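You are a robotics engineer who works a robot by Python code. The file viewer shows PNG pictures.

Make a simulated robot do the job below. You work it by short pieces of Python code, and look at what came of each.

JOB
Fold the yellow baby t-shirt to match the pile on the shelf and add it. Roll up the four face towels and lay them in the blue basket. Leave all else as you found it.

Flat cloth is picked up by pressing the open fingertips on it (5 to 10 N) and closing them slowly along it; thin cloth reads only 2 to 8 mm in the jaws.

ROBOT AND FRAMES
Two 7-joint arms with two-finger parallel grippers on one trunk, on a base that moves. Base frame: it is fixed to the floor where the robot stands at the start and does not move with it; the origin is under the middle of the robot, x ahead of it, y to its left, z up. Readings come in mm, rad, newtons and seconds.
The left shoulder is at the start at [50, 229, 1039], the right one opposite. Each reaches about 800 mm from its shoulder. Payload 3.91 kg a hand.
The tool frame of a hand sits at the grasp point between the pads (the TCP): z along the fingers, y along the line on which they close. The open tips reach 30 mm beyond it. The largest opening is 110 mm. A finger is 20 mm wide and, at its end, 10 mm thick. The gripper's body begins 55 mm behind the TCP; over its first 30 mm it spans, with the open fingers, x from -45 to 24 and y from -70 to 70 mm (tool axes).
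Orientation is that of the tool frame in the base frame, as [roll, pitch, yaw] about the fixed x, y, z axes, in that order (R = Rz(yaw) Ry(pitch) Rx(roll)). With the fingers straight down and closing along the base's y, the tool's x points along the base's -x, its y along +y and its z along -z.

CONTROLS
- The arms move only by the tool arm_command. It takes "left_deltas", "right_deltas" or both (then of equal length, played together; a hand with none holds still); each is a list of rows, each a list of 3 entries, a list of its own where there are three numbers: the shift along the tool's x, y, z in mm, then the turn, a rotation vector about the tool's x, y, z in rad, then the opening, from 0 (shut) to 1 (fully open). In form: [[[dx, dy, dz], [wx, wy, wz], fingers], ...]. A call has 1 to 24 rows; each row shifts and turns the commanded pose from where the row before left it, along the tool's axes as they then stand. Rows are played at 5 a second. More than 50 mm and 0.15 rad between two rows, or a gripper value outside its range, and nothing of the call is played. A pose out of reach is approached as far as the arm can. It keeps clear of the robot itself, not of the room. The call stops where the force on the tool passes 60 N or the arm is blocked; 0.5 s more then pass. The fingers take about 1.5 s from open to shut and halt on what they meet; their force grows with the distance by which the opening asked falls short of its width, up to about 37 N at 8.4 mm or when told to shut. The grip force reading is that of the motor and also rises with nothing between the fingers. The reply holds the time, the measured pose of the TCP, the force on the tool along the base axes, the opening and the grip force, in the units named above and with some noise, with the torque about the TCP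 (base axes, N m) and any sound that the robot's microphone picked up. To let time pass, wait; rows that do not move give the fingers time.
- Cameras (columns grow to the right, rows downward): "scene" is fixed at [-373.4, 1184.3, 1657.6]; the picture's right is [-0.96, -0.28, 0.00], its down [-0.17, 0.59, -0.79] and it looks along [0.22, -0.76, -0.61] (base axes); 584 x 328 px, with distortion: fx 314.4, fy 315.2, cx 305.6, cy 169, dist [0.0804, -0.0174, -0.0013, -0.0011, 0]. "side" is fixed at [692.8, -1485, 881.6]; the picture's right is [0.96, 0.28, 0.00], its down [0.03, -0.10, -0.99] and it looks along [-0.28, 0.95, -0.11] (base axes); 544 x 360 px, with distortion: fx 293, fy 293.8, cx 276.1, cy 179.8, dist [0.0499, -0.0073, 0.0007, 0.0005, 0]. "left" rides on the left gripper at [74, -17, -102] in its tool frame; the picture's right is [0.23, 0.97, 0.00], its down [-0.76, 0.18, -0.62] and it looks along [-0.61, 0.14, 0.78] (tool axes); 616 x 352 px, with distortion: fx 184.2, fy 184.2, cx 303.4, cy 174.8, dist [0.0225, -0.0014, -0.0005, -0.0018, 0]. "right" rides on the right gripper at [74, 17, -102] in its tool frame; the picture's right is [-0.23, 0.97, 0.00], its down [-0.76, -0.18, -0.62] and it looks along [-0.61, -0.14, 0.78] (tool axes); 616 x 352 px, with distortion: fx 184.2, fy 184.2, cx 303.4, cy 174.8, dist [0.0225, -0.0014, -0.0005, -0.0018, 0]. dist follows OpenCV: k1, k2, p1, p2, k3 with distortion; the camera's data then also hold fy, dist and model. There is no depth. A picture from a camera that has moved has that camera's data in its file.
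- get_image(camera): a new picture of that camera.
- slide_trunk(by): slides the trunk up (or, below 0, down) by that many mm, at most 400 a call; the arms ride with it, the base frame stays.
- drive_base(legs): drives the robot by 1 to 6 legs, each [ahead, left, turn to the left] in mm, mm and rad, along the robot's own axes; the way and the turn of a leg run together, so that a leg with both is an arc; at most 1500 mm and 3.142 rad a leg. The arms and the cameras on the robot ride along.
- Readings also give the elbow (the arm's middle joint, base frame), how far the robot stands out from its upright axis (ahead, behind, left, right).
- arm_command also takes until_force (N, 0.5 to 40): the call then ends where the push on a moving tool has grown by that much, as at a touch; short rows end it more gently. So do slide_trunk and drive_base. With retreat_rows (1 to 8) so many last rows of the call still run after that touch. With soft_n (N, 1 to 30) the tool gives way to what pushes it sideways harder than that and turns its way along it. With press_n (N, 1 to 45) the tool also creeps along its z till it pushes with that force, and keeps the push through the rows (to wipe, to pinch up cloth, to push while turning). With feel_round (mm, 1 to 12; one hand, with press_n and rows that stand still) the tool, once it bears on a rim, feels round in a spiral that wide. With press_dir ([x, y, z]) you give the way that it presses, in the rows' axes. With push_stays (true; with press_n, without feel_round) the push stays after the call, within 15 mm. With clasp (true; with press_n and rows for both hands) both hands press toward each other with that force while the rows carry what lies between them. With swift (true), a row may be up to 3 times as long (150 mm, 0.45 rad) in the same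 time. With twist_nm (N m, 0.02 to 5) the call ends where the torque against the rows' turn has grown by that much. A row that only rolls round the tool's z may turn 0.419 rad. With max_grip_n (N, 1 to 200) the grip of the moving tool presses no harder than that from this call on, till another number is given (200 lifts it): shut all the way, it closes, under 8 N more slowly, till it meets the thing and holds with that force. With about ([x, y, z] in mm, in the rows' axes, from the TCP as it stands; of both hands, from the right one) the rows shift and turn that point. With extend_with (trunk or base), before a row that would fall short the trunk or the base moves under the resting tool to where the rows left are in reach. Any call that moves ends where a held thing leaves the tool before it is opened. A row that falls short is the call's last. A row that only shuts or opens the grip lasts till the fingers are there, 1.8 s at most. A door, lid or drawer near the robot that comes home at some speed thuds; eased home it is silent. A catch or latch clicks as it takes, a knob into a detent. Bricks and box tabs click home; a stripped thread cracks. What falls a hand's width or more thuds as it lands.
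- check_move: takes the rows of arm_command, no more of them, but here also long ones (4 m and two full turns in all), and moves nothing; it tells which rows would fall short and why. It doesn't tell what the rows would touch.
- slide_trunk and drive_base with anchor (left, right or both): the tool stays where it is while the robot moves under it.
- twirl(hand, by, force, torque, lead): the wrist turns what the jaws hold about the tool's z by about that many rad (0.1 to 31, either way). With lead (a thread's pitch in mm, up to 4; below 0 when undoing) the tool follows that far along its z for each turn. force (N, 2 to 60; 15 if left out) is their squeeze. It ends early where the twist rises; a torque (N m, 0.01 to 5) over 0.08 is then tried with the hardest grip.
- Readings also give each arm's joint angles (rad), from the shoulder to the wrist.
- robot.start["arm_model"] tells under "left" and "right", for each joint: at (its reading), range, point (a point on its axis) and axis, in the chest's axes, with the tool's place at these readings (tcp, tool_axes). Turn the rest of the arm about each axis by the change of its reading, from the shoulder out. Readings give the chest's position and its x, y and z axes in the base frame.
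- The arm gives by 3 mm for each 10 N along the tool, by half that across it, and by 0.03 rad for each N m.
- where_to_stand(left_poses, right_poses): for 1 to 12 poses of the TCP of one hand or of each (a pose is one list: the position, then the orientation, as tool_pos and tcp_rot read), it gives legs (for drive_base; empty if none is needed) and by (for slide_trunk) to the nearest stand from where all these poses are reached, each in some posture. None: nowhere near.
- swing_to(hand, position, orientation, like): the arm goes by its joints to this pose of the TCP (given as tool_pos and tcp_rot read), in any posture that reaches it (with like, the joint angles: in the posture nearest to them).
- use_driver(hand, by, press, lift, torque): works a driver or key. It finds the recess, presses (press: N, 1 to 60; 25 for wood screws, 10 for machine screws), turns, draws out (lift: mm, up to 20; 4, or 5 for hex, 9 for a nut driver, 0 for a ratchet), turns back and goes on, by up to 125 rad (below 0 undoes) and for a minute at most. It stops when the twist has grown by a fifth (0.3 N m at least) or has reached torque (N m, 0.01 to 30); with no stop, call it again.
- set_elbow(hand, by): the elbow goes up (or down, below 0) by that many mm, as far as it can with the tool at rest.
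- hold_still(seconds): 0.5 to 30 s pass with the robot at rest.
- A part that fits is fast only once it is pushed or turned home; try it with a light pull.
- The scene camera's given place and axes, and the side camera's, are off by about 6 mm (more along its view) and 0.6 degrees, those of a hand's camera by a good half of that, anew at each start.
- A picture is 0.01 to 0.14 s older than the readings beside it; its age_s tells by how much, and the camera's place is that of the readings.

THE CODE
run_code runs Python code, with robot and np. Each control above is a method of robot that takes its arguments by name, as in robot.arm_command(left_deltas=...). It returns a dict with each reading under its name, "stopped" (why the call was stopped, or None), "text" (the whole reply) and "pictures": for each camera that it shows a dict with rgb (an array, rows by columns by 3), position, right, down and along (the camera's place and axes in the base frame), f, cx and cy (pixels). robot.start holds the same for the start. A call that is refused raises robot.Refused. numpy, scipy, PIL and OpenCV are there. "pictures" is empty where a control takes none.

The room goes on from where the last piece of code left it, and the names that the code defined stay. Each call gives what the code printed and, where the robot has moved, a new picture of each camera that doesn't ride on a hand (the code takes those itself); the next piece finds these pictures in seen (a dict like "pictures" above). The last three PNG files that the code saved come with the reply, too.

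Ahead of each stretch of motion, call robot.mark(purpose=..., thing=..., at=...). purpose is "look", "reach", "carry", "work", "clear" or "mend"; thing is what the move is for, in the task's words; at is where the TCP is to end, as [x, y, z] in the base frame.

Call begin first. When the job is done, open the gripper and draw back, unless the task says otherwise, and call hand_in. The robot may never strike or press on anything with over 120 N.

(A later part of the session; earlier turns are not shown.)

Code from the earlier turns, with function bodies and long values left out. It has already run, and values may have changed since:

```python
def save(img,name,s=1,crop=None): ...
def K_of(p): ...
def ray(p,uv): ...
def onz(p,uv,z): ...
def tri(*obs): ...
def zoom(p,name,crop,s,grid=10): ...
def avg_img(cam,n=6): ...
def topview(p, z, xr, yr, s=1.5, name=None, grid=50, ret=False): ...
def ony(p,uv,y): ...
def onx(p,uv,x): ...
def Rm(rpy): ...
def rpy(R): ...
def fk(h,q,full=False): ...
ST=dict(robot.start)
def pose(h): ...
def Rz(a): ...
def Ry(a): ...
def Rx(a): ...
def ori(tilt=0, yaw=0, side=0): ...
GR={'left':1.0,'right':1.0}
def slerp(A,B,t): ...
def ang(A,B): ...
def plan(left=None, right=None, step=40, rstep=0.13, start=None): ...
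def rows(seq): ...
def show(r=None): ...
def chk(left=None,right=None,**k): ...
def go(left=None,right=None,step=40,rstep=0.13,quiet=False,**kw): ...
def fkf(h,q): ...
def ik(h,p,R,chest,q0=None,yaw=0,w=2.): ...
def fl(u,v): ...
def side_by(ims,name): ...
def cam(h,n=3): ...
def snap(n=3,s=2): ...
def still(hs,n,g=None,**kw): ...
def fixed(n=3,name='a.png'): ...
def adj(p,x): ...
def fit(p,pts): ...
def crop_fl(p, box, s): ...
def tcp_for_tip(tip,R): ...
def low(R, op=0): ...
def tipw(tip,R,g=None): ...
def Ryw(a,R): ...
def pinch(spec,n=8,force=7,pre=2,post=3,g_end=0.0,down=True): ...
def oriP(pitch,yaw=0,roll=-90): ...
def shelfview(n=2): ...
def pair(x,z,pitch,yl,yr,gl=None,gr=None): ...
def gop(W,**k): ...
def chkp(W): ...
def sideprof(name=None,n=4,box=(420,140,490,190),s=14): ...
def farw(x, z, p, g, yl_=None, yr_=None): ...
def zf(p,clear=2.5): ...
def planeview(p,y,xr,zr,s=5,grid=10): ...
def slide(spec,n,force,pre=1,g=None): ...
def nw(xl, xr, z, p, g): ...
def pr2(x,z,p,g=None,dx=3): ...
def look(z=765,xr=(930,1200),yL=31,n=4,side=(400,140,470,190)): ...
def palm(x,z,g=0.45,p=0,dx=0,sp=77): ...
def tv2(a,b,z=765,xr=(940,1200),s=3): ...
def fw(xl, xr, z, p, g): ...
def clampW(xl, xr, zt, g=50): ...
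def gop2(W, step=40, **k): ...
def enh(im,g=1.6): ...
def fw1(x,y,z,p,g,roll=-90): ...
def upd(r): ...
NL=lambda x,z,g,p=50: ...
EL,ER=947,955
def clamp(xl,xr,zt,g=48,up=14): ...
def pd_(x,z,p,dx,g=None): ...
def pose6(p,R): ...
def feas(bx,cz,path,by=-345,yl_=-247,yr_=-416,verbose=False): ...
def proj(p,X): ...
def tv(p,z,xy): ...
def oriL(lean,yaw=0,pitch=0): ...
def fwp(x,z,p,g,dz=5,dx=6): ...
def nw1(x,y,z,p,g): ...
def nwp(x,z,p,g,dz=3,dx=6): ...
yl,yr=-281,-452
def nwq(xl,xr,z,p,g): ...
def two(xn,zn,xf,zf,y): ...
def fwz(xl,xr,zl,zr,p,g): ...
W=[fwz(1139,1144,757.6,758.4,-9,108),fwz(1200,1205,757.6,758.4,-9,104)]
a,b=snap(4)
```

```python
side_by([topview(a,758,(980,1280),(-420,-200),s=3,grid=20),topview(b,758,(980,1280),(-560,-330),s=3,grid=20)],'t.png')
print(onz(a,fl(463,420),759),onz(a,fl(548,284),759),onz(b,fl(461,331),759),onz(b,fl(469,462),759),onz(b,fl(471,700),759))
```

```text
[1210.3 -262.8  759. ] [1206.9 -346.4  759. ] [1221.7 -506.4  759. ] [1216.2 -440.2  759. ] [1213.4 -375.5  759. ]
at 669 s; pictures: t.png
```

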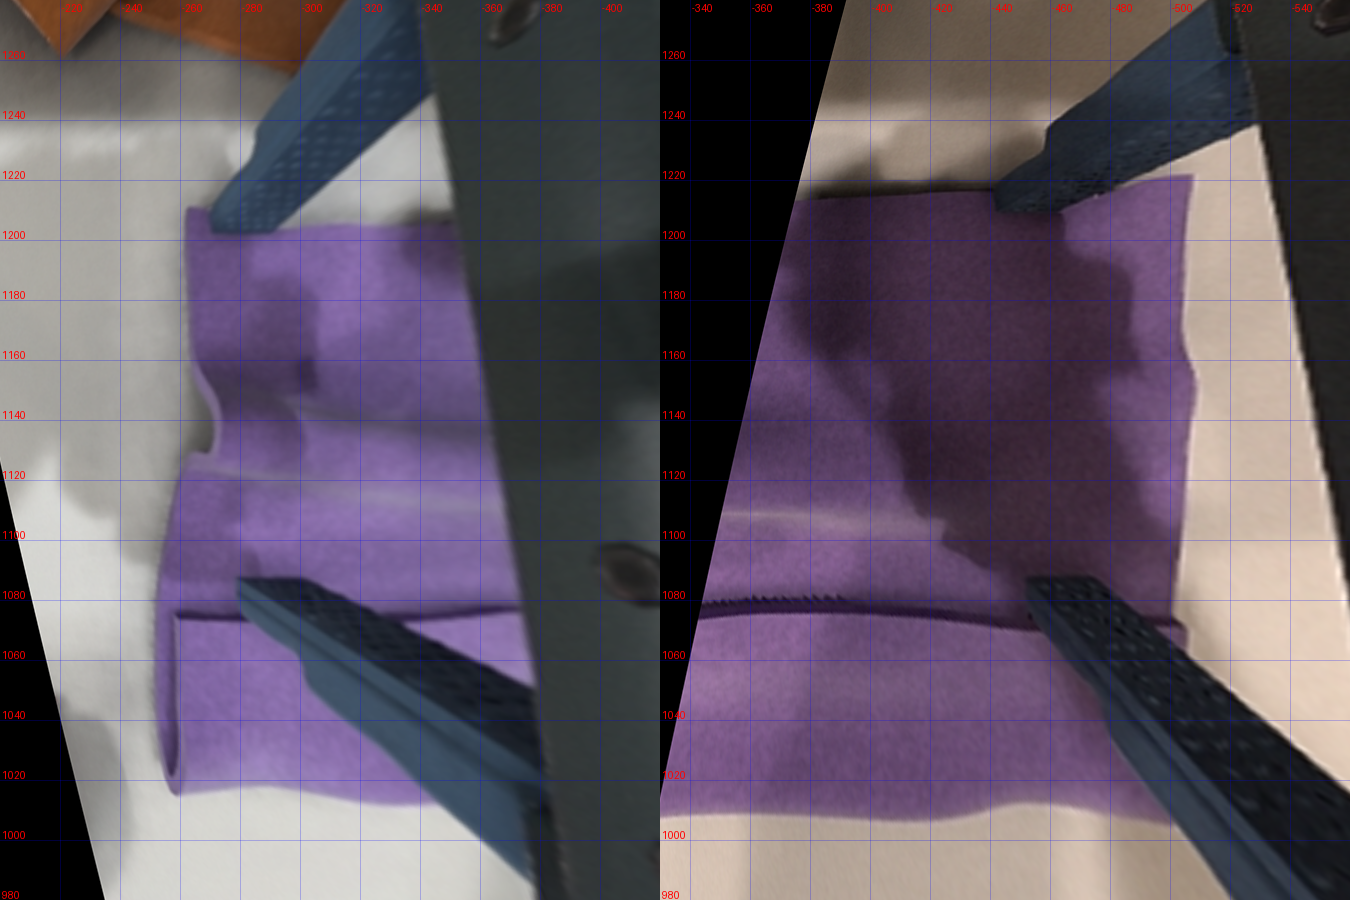

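```python
robot.mark(purpose='reach',thing='purple face towel',at=[1177,-291,790])
yl,yr=-291,-477
def edgew(xe,y,z,yaw,g=0.42):
    c=np.array([np.cos(np.radians(yaw)),np.sin(np.radians(yaw))]);t=np.array([xe,y])-(4.5+g*55)*c
    return tipw((t[0],t[1],z),oriP(0,yaw),g)
W=[(fw1(1200,-281,772,-7,96),fw1(1205,-452,773,-7,96)),(edgew(1204.5,yl,776,-2,0.43),edgew(1215,yr,777,3,0.43)),(edgew(1204.5,yl,761.5,-2),edgew(1215,yr,762.2,3))]
chkp(W)
gop(W,step=[10,7,8])
a,b=snap(3)
```

```text
every row is in reach
left rows 10 err [-0.9 -0.2 -0.5] ang 0.004
right rows 10 err [-0.2 -0.3 -3.4] ang 0.013
l [1176.  -290.2  791. ] z [-0.0, 0.0, -1.0] F [-0.6, 0.8, 3.8] open 44.7 gf 0.1 elb [929.0, -147.0, 1071.0] q [1.48, 0.0, -2.01, 0.63, 1.88, -1.25, -1.01]
r [1187.2 -478.7  788.8] z [-0.01, -0.0, -1.0] F [-0.1, -0.1, 1.6] open 44.4 gf 0.1 elb [930.0, -598.9, 1068.9] q [1.48, 0.1, -1.99, 0.63, -1.27, 1.26, -1.12]
t 671.3 stopped None base [569.9, -360.2, 0.002] chest [570.7, -359.1, 1106.5]
at 671 s; pictures: scene, side, l.png, r.png
```

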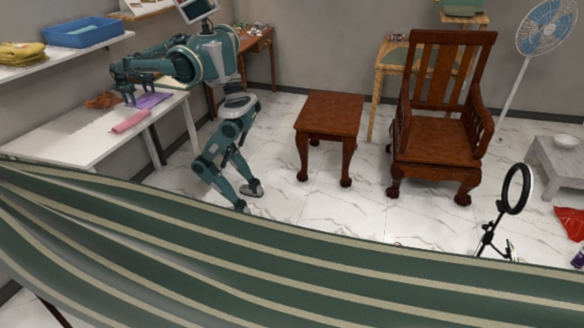

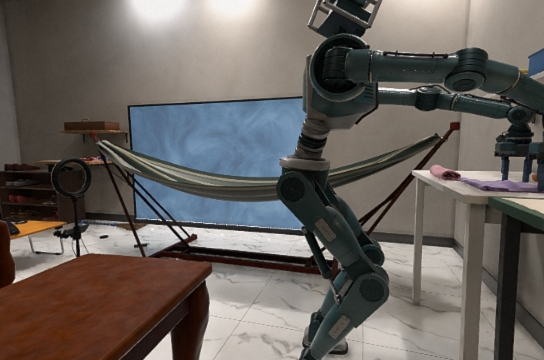

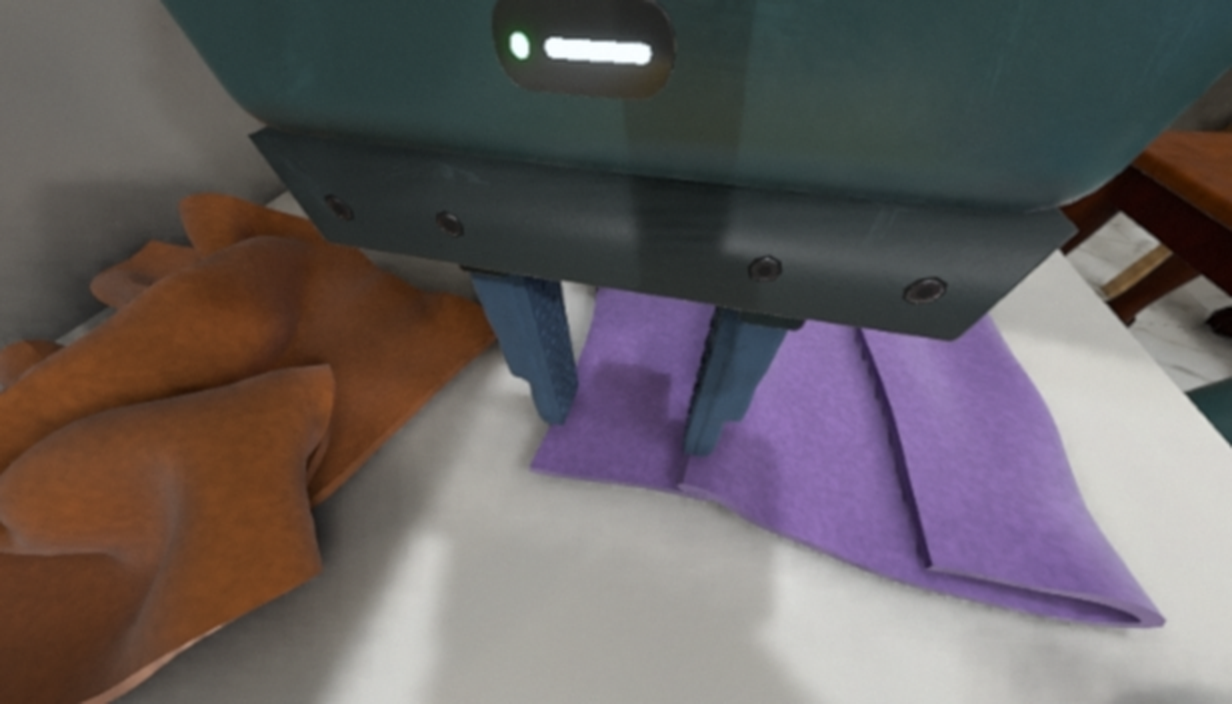

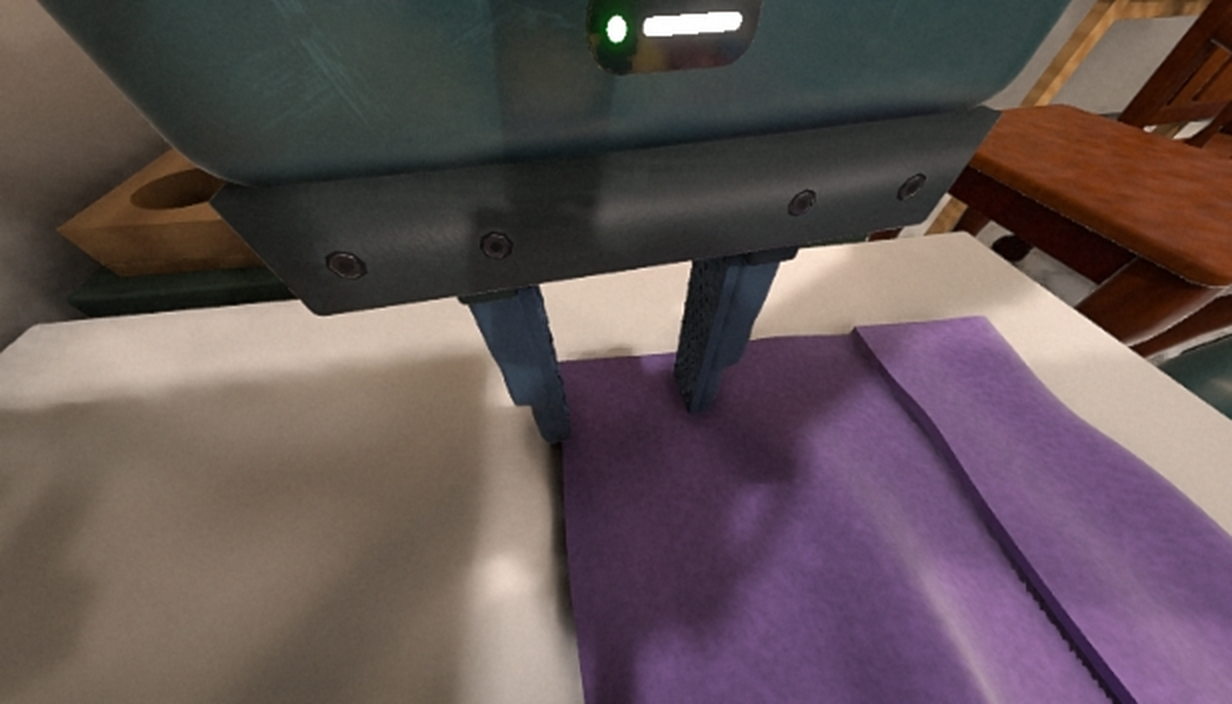

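```python
a,b=snap(8)
side_by([enh(crop_fl(a,(500,340,820,560),5),1.3),enh(crop_fl(b,(500,320,780,520),5),1.9)],'t.png')
print(ST['left_ft_torque'],ST['right_ft_torque'])
```

```text
[-0.08, 0.11, 0.01] [-0.01, -0.03, 0.0]
at 671 s; pictures: l.png, r.png, t.png
```

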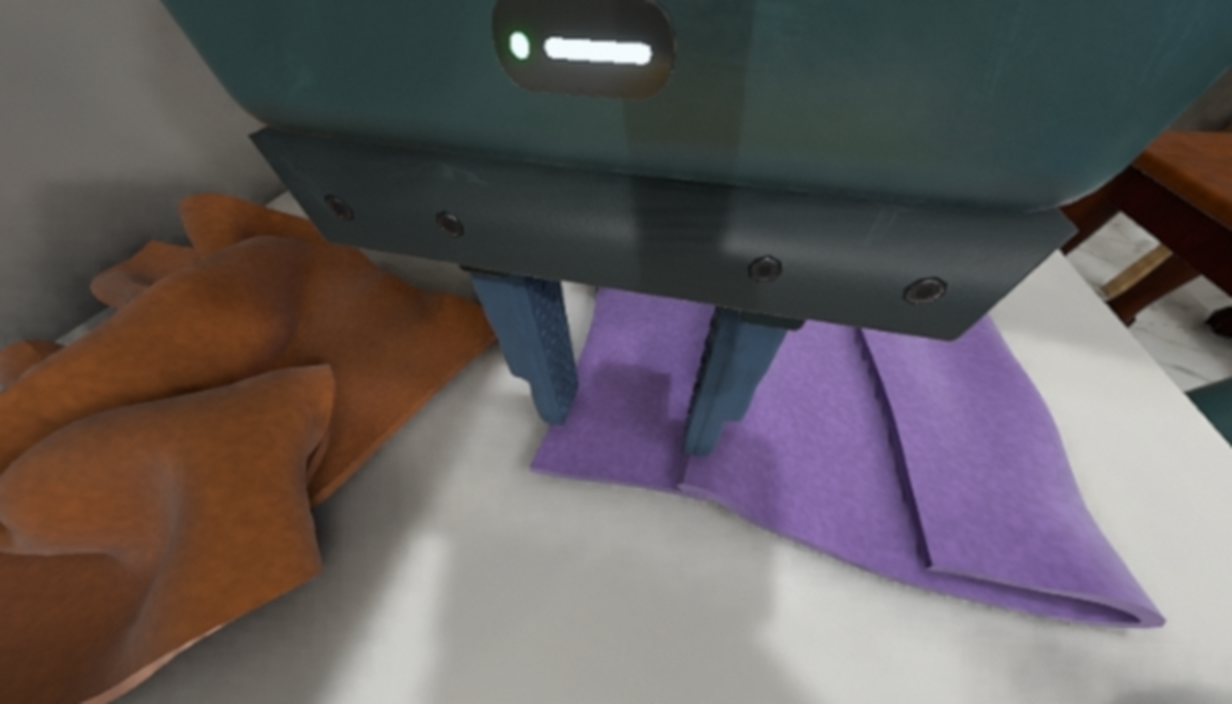

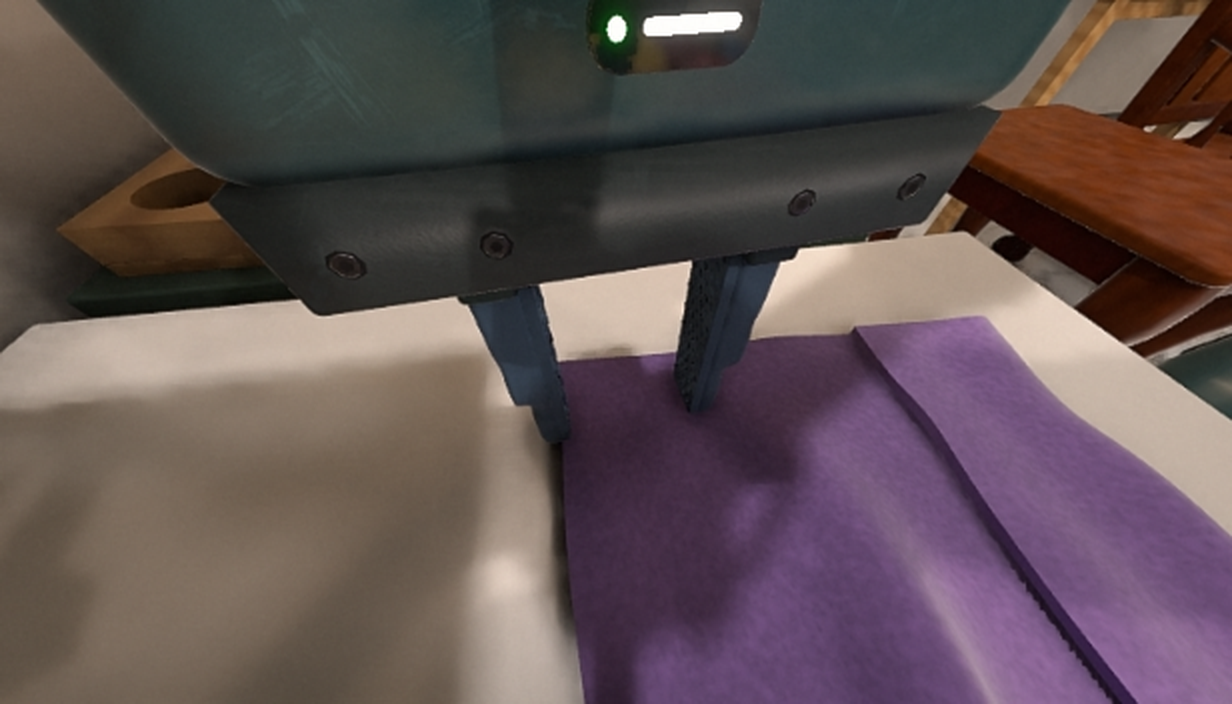

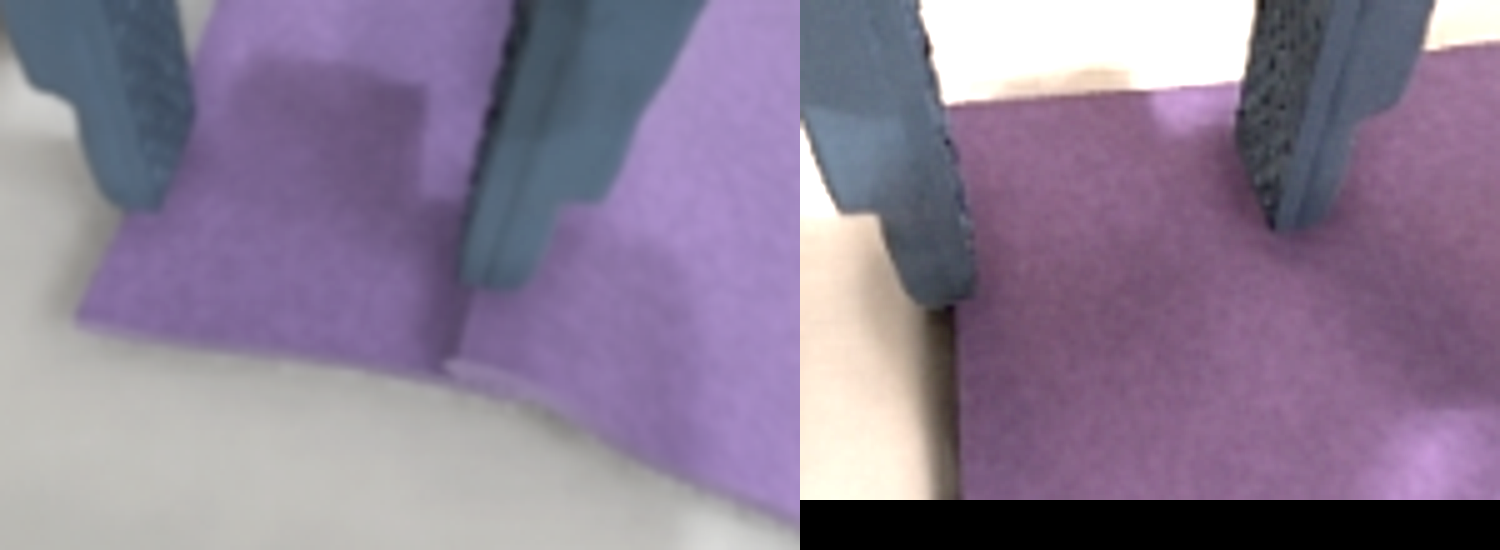

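```python
robot.mark(purpose='mend',thing='purple face towel',at=[1188,-290,789])
def fwy(x,y,z,p,g,yaw):
    R=oriP(p,yaw);c=Rz(yaw)@np.array([np.cos(np.radians(p)),0,np.sin(np.radians(p))]);t=np.array([x,y,z])-g/2*c
    return tipw(t,R,g/110)
W=[fwy(1199,-291,758.6,-12,46,-2),fwy(1212,-291,758.6,-12,46,-2),fwy(1212,-291,759.3,0,46,-2)]
go(left=W,step=[5,4,5],rstep=0.1)
print(ST['left_ft_torque'])
a,b=snap(6)
side_by([enh(crop_fl(a,(500,340,820,560),5),1.3),enh(crop_fl(b,(500,320,780,520),5),1.9)],'t.png')
```

```text
NOTE: left hand out of reach, approached as far as the arm can: row 2 (row 2: the arm is stretched; short by 2.0 mm and 0.052 rad)
left rows 10 err [-10.2   0.5   1.5] ang 0.093
l [1178.8 -289.7  790.8] z [-0.09, 0.01, -1.0] F [-0.5, 0.5, 1.9] open 44.4 gf 0.0 elb [915.1, -207.0, 1044.1] q [1.38, -0.19, -1.93, 0.17, 1.89, -1.43, -1.25]
r [1187.1 -478.4  788.9] z [-0.01, -0.0, -1.0] F [-0.1, 0.0, 1.5] open 44.4 gf 0.1 elb [929.9, -600.1, 1068.9] q [1.48, 0.1, -1.99, 0.64, -1.27, 1.26, -1.12]
t 672.4 stopped None base [569.9, -360.2, 0.002] chest [570.9, -359.1, 1106.3]
[-0.08, -0.05, 0.01]
at 672 s; pictures: scene, side, l.png, r.png, t.png
```

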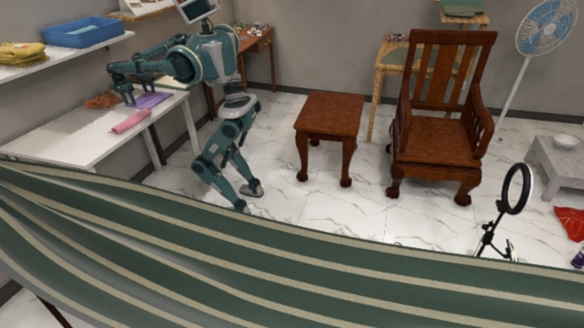

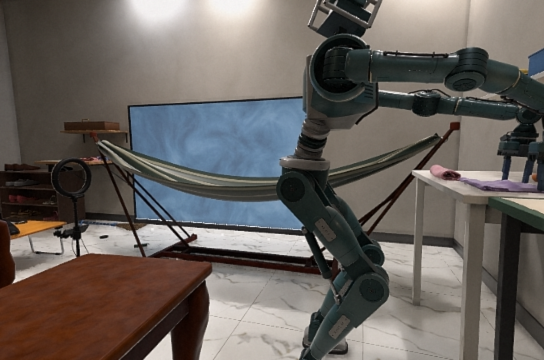

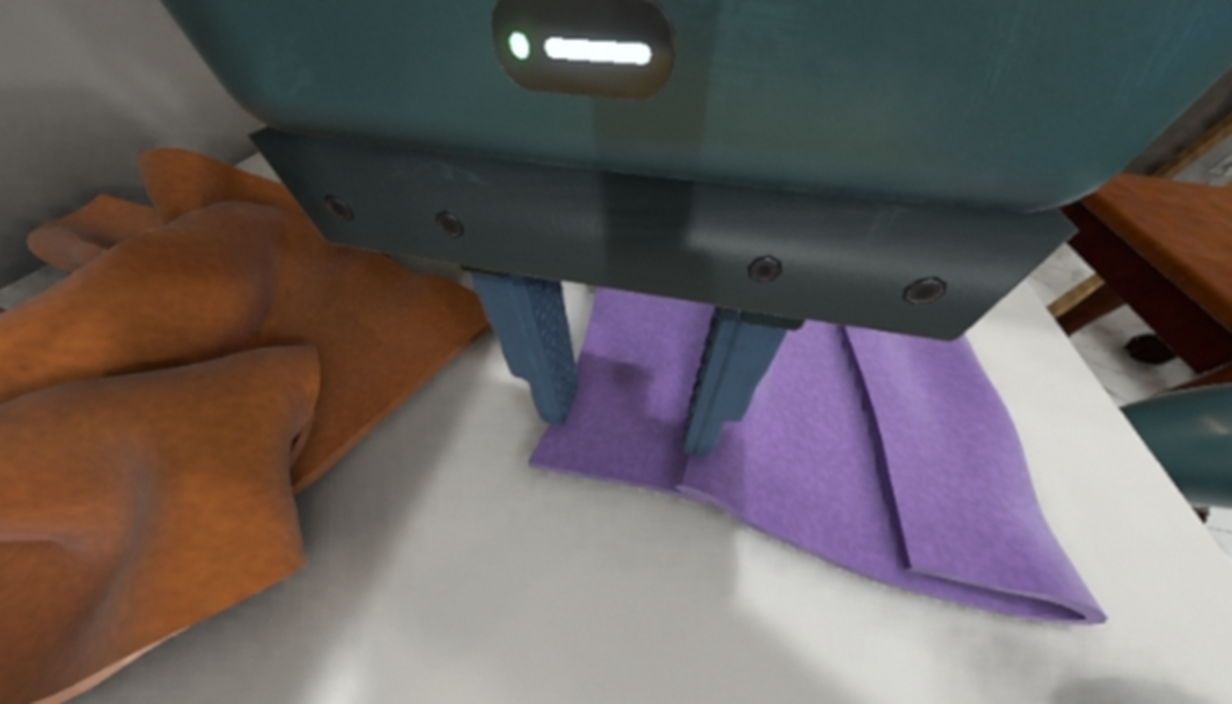

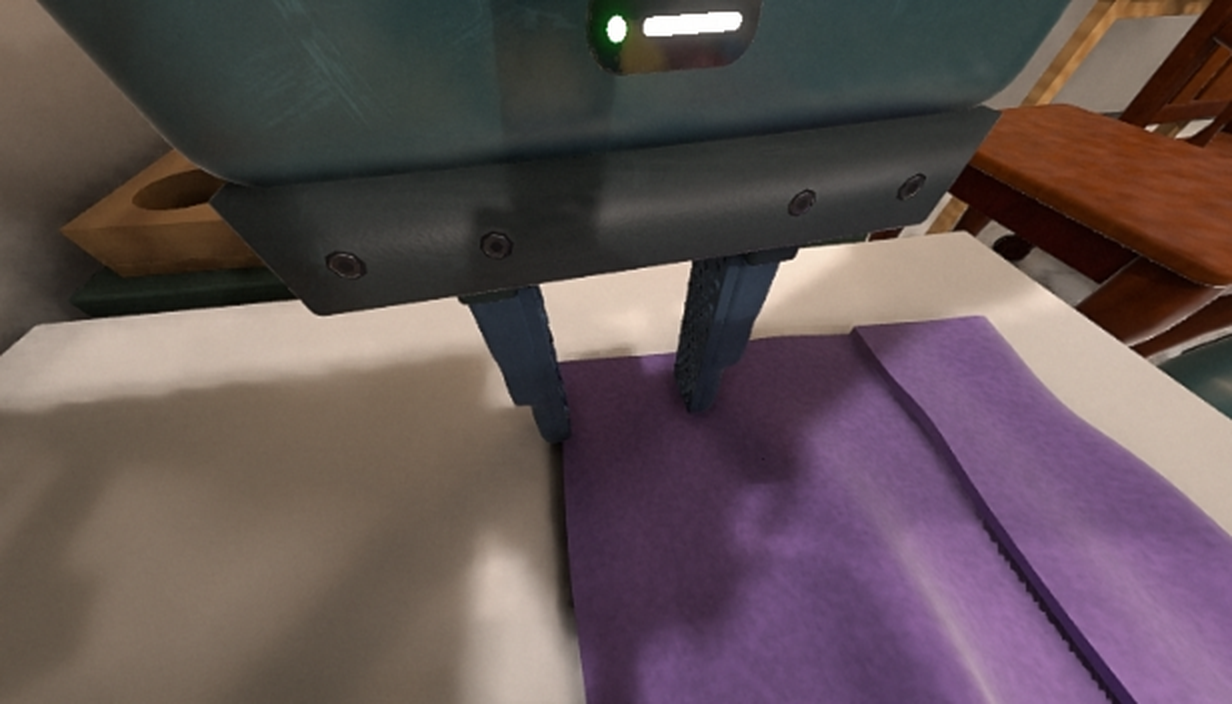

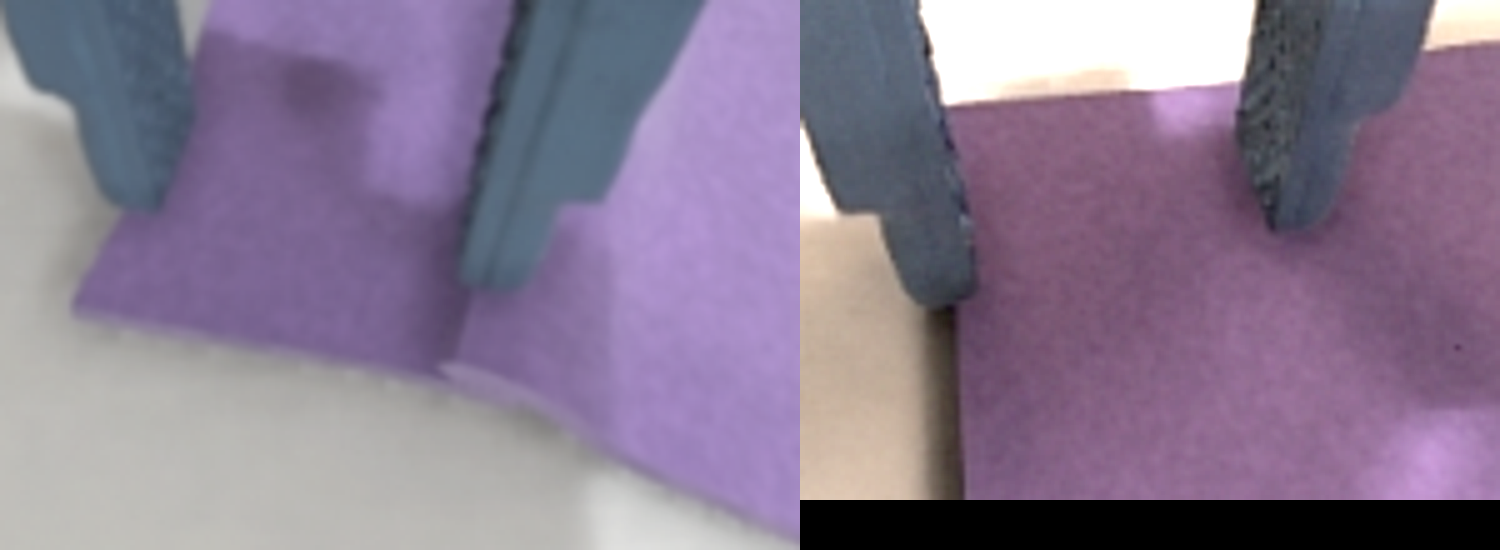

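```python
W=[fwy(1198.5,-290.5,758.2,-1.5,46,-2),fwy(1198.5,-290.5,757.8,-0.5,68,-2)]
chk(left=W)
go(left=W,step=[3,2.5],rstep=0.05)
print(ST['left_ft_torque'])
a,b=snap(6)
side_by([enh(crop_fl(a,(460,340,860,560),5),1.3)],'t.png')
```

```text
every row is in reach
left rows 7 err [ 0.6 -0.4  1.9] ang 0.004
l [1165.4 -289.7  790. ] z [-0.01, 0.0, -1.0] F [1.3, 0.3, 5.3] open 68.2 gf 0.1 elb [930.0, -133.6, 1077.0] q [1.5, 0.04, -2.02, 0.73, 1.88, -1.23, -0.96]
r [1186.7 -477.9  788.9] z [-0.01, -0.0, -1.0] F [0.1, 0.1, 1.8] open 44.4 gf 0.0 elb [930.1, -600.9, 1069.9] q [1.48, 0.1, -1.99, 0.64, -1.28, 1.25, -1.12]
t 674.2 stopped None base [570.0, -360.2, 0.002] chest [570.7, -359.2, 1107.0]
[-0.13, 0.1, 0.03]
at 674 s; pictures: scene, side, l.png, r.png, t.png
```

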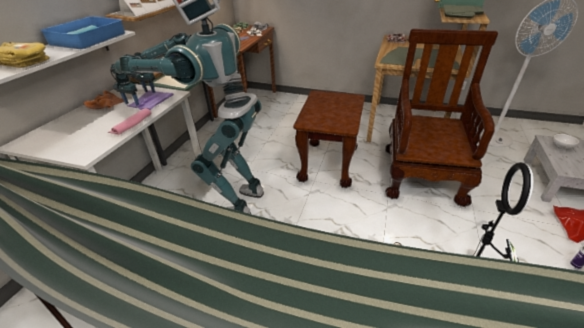

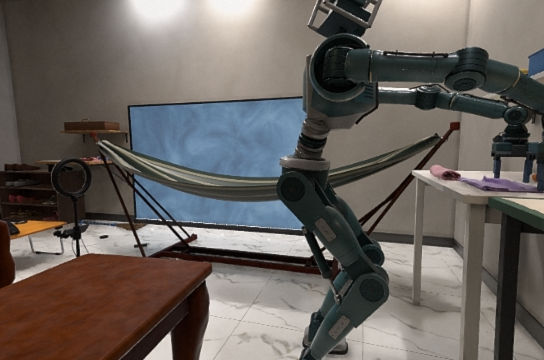

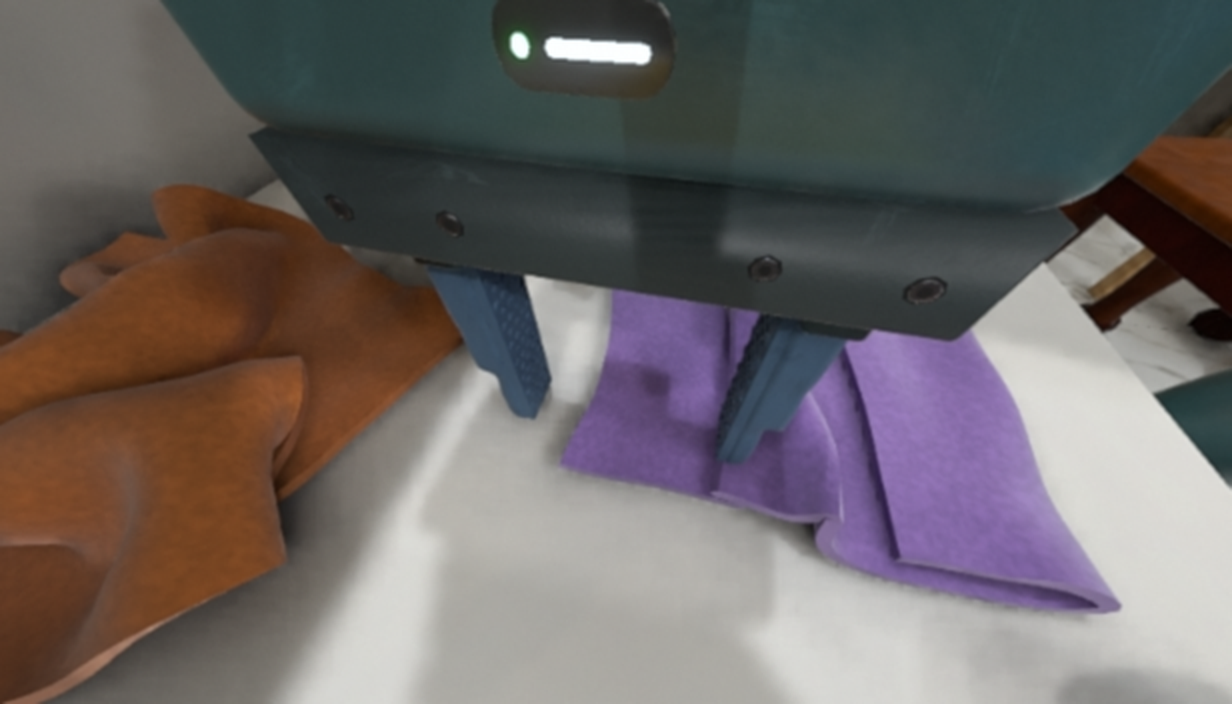

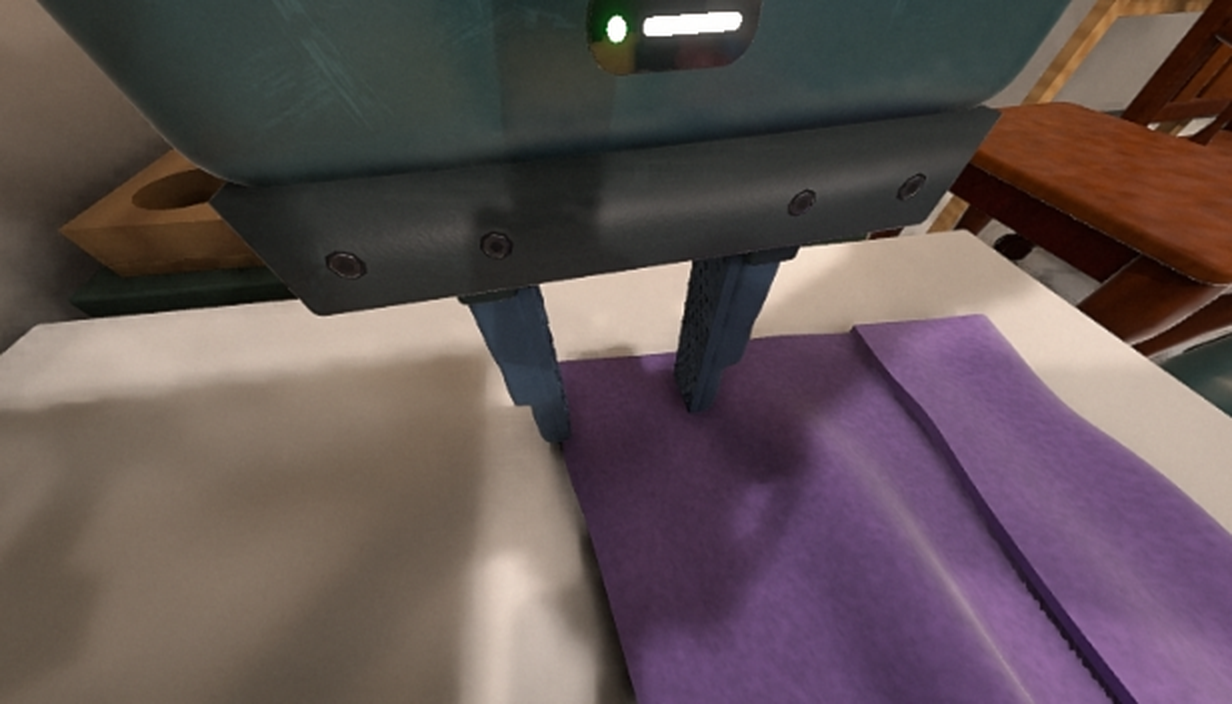

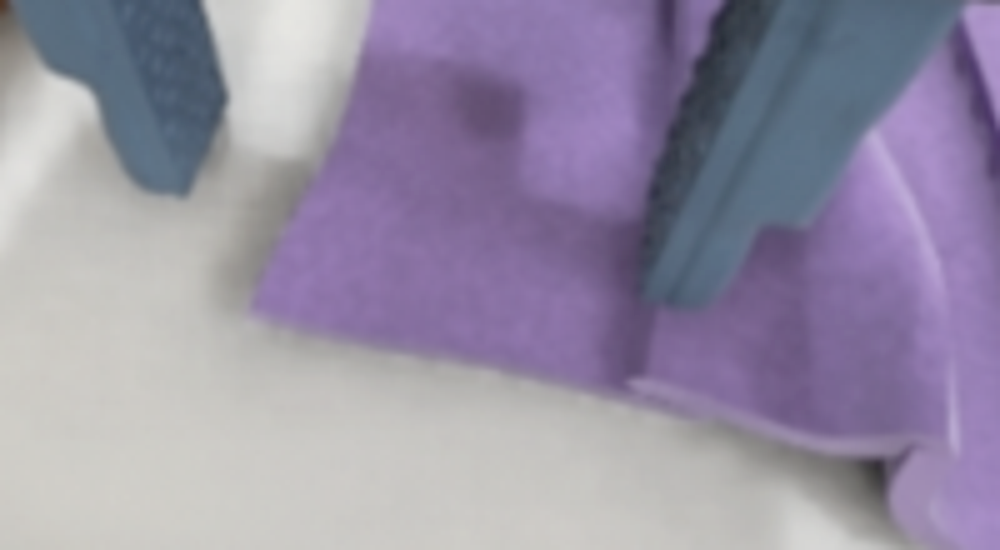

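```python
e=onz(a,fl(583,415),759),onz(a,fl(562,463),759),onz(a,fl(600,375),759);print(e)
xe=e[0][0]-1.5
W=[fwy(1196,-290.5,776,-3,74,-2),fwy(xe-6,-290.5,772,-9,100,-2),fwy(xe-6,-290.5,757.8,-9,100,-2),fwy(1206,-290.5,757.8,-9,100,-2)]
chk(left=W)
```

```text
(array([1182.4, -287. ,  759. ]), array([1184.9, -266.2,  759. ]), array([1180.2, -307.5,  759. ]))
every row is in reach
at 674 s; pictures: scene, side
```

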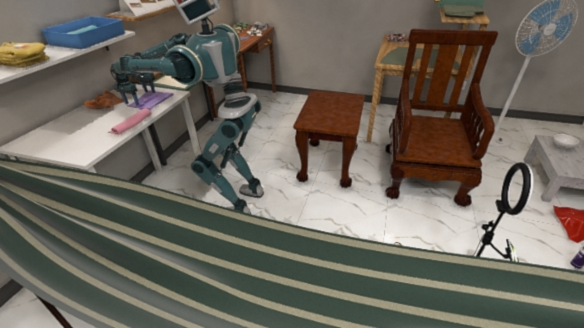

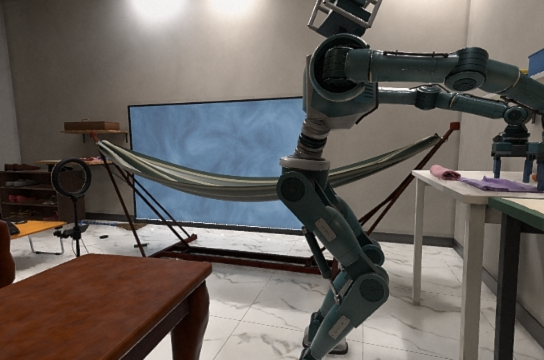

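```python
robot.mark(purpose='mend',thing='purple face towel',at=[1161,-290,795])
W[3]=fwy(1208,-290.5,757.8,-9,100,-2)
chk(left=W+[fwy(1208,-290.5,758.5,0,46,-2)])
go(left=W,step=[12,15,7,6],rstep=0.1)
print(ST['left_ft_torque'])
a,b=snap(6)
side_by([enh(crop_fl(a,(420,320,960,600),4),1.3)],'t.png')
```

```text
every row is in reach
left rows 14 err [-0.2  0.1 -0.5] ang 0.009
l [1163.1 -288.8  794.8] z [-0.15, 0.0, -0.99] F [-1.3, 1.2, 4.1] open 99.7 gf 0.1 elb [924.0, -174.0, 1058.1] q [1.44, -0.09, -1.98, 0.41, 1.96, -1.43, -1.15]
r [1186.4 -478.1  788.9] z [-0.0, -0.0, -1.0] F [0.1, -0.2, 1.9] open 44.4 gf 0.6 elb [930.0, -603.1, 1070.0] q [1.48, 0.11, -1.99, 0.66, -1.28, 1.25, -1.11]
t 677.6 stopped None base [569.9, -360.2, 0.002] chest [570.7, -359.0, 1105.5]
[-0.16, -0.19, 0.02]
at 678 s; pictures: scene, side, l.png, r.png, t.png
```

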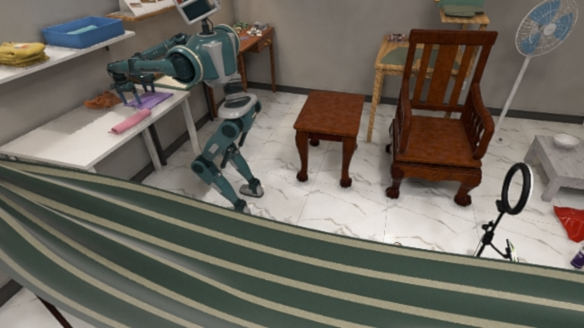

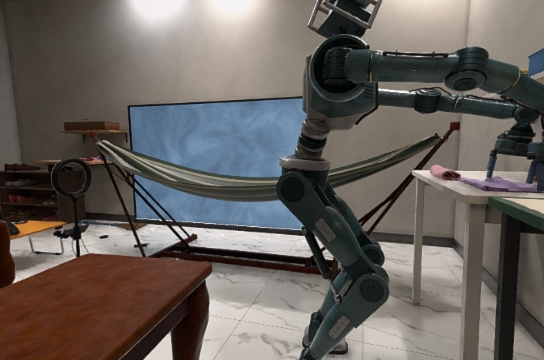

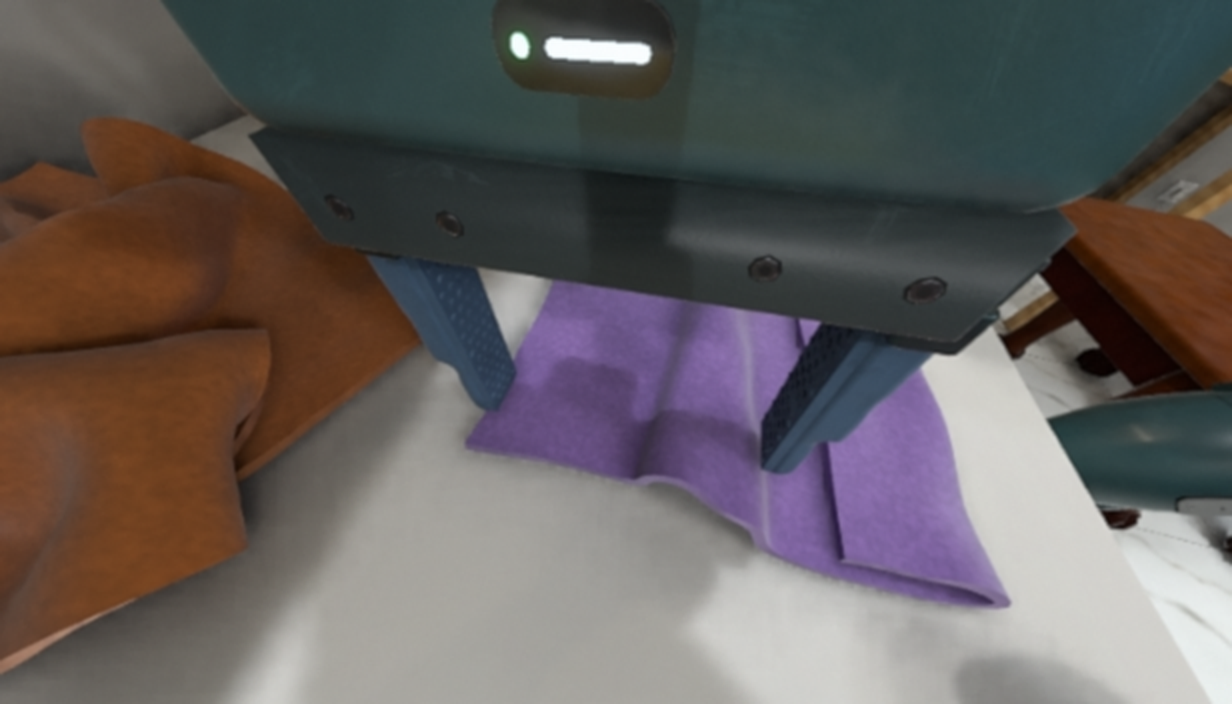

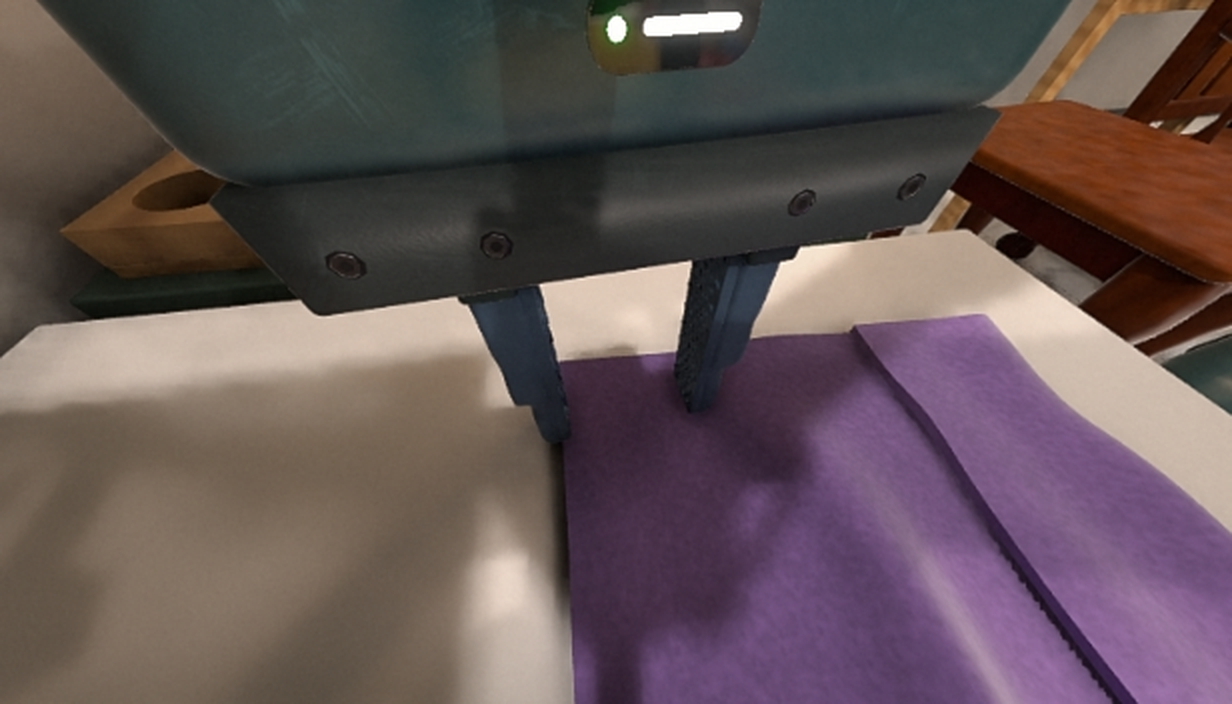

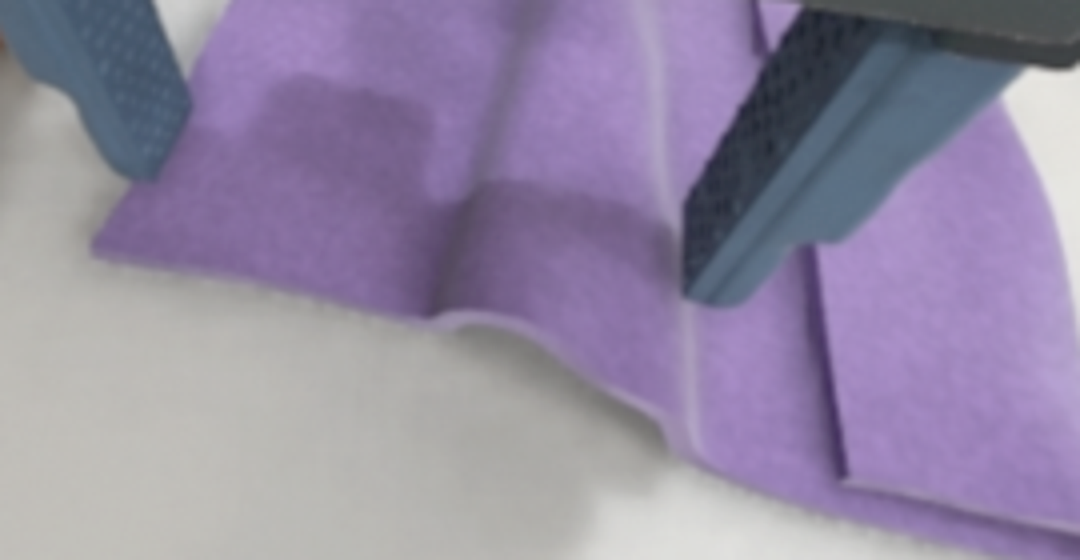

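```python
print(onz(a,fl(468,444),759),onz(a,fl(490,412),759),onz(a,fl(528,335),759),onz(a,fl(638,481),759),onz(a,fl(668,385),759))
robot.mark(purpose='reach',thing='purple face towel',at=[1185,-290,789])
W=[fwy(1207,-290,768,-8,88,-2),fwy(1206.5,-290,773,-1,42,-2),fwy(1206.5,-290,760.2,0,42,-2)]
chk(left=W)
go(left=W,step=[10,5,6],rstep=0.1)
print(ST['left_ft_torque'])
a,b=snap(4)
side_by([enh(crop_fl(a,(460,340,860,560),5),1.3)],'t.png')
```

```text
[1214.1 -264.9  759. ] [1211.9 -279.3  759. ] [1211.4 -320.9  759. ] [1149.1 -266.8  759. ] [1143.  -312.5  759. ]
every row is in reach
left rows 9 err [ 0.2  0.1 -1.2] ang 0.005
l [1185.7 -289.2  789. ] z [-0.0, -0.0, -1.0] F [-0.1, 0.7, 1.7] open 42.2 gf 0.0 elb [926.1, -163.2, 1059.9] q [1.45, -0.05, -1.99, 0.49, 1.89, -1.28, -1.09]
r [1187.1 -478.1  788.9] z [-0.0, -0.0, -1.0] F [0.1, -0.3, 1.7] open 44.4 gf 0.2 elb [929.9, -601.9, 1069.8] q [1.48, 0.11, -1.99, 0.65, -1.28, 1.25, -1.11]
t 680.3 stopped None base [569.9, -360.2, 0.002] chest [570.9, -359.1, 1105.6]
[-0.1, -0.02, 0.01]
at 680 s; pictures: scene, side, l.png, r.png, t.png
```

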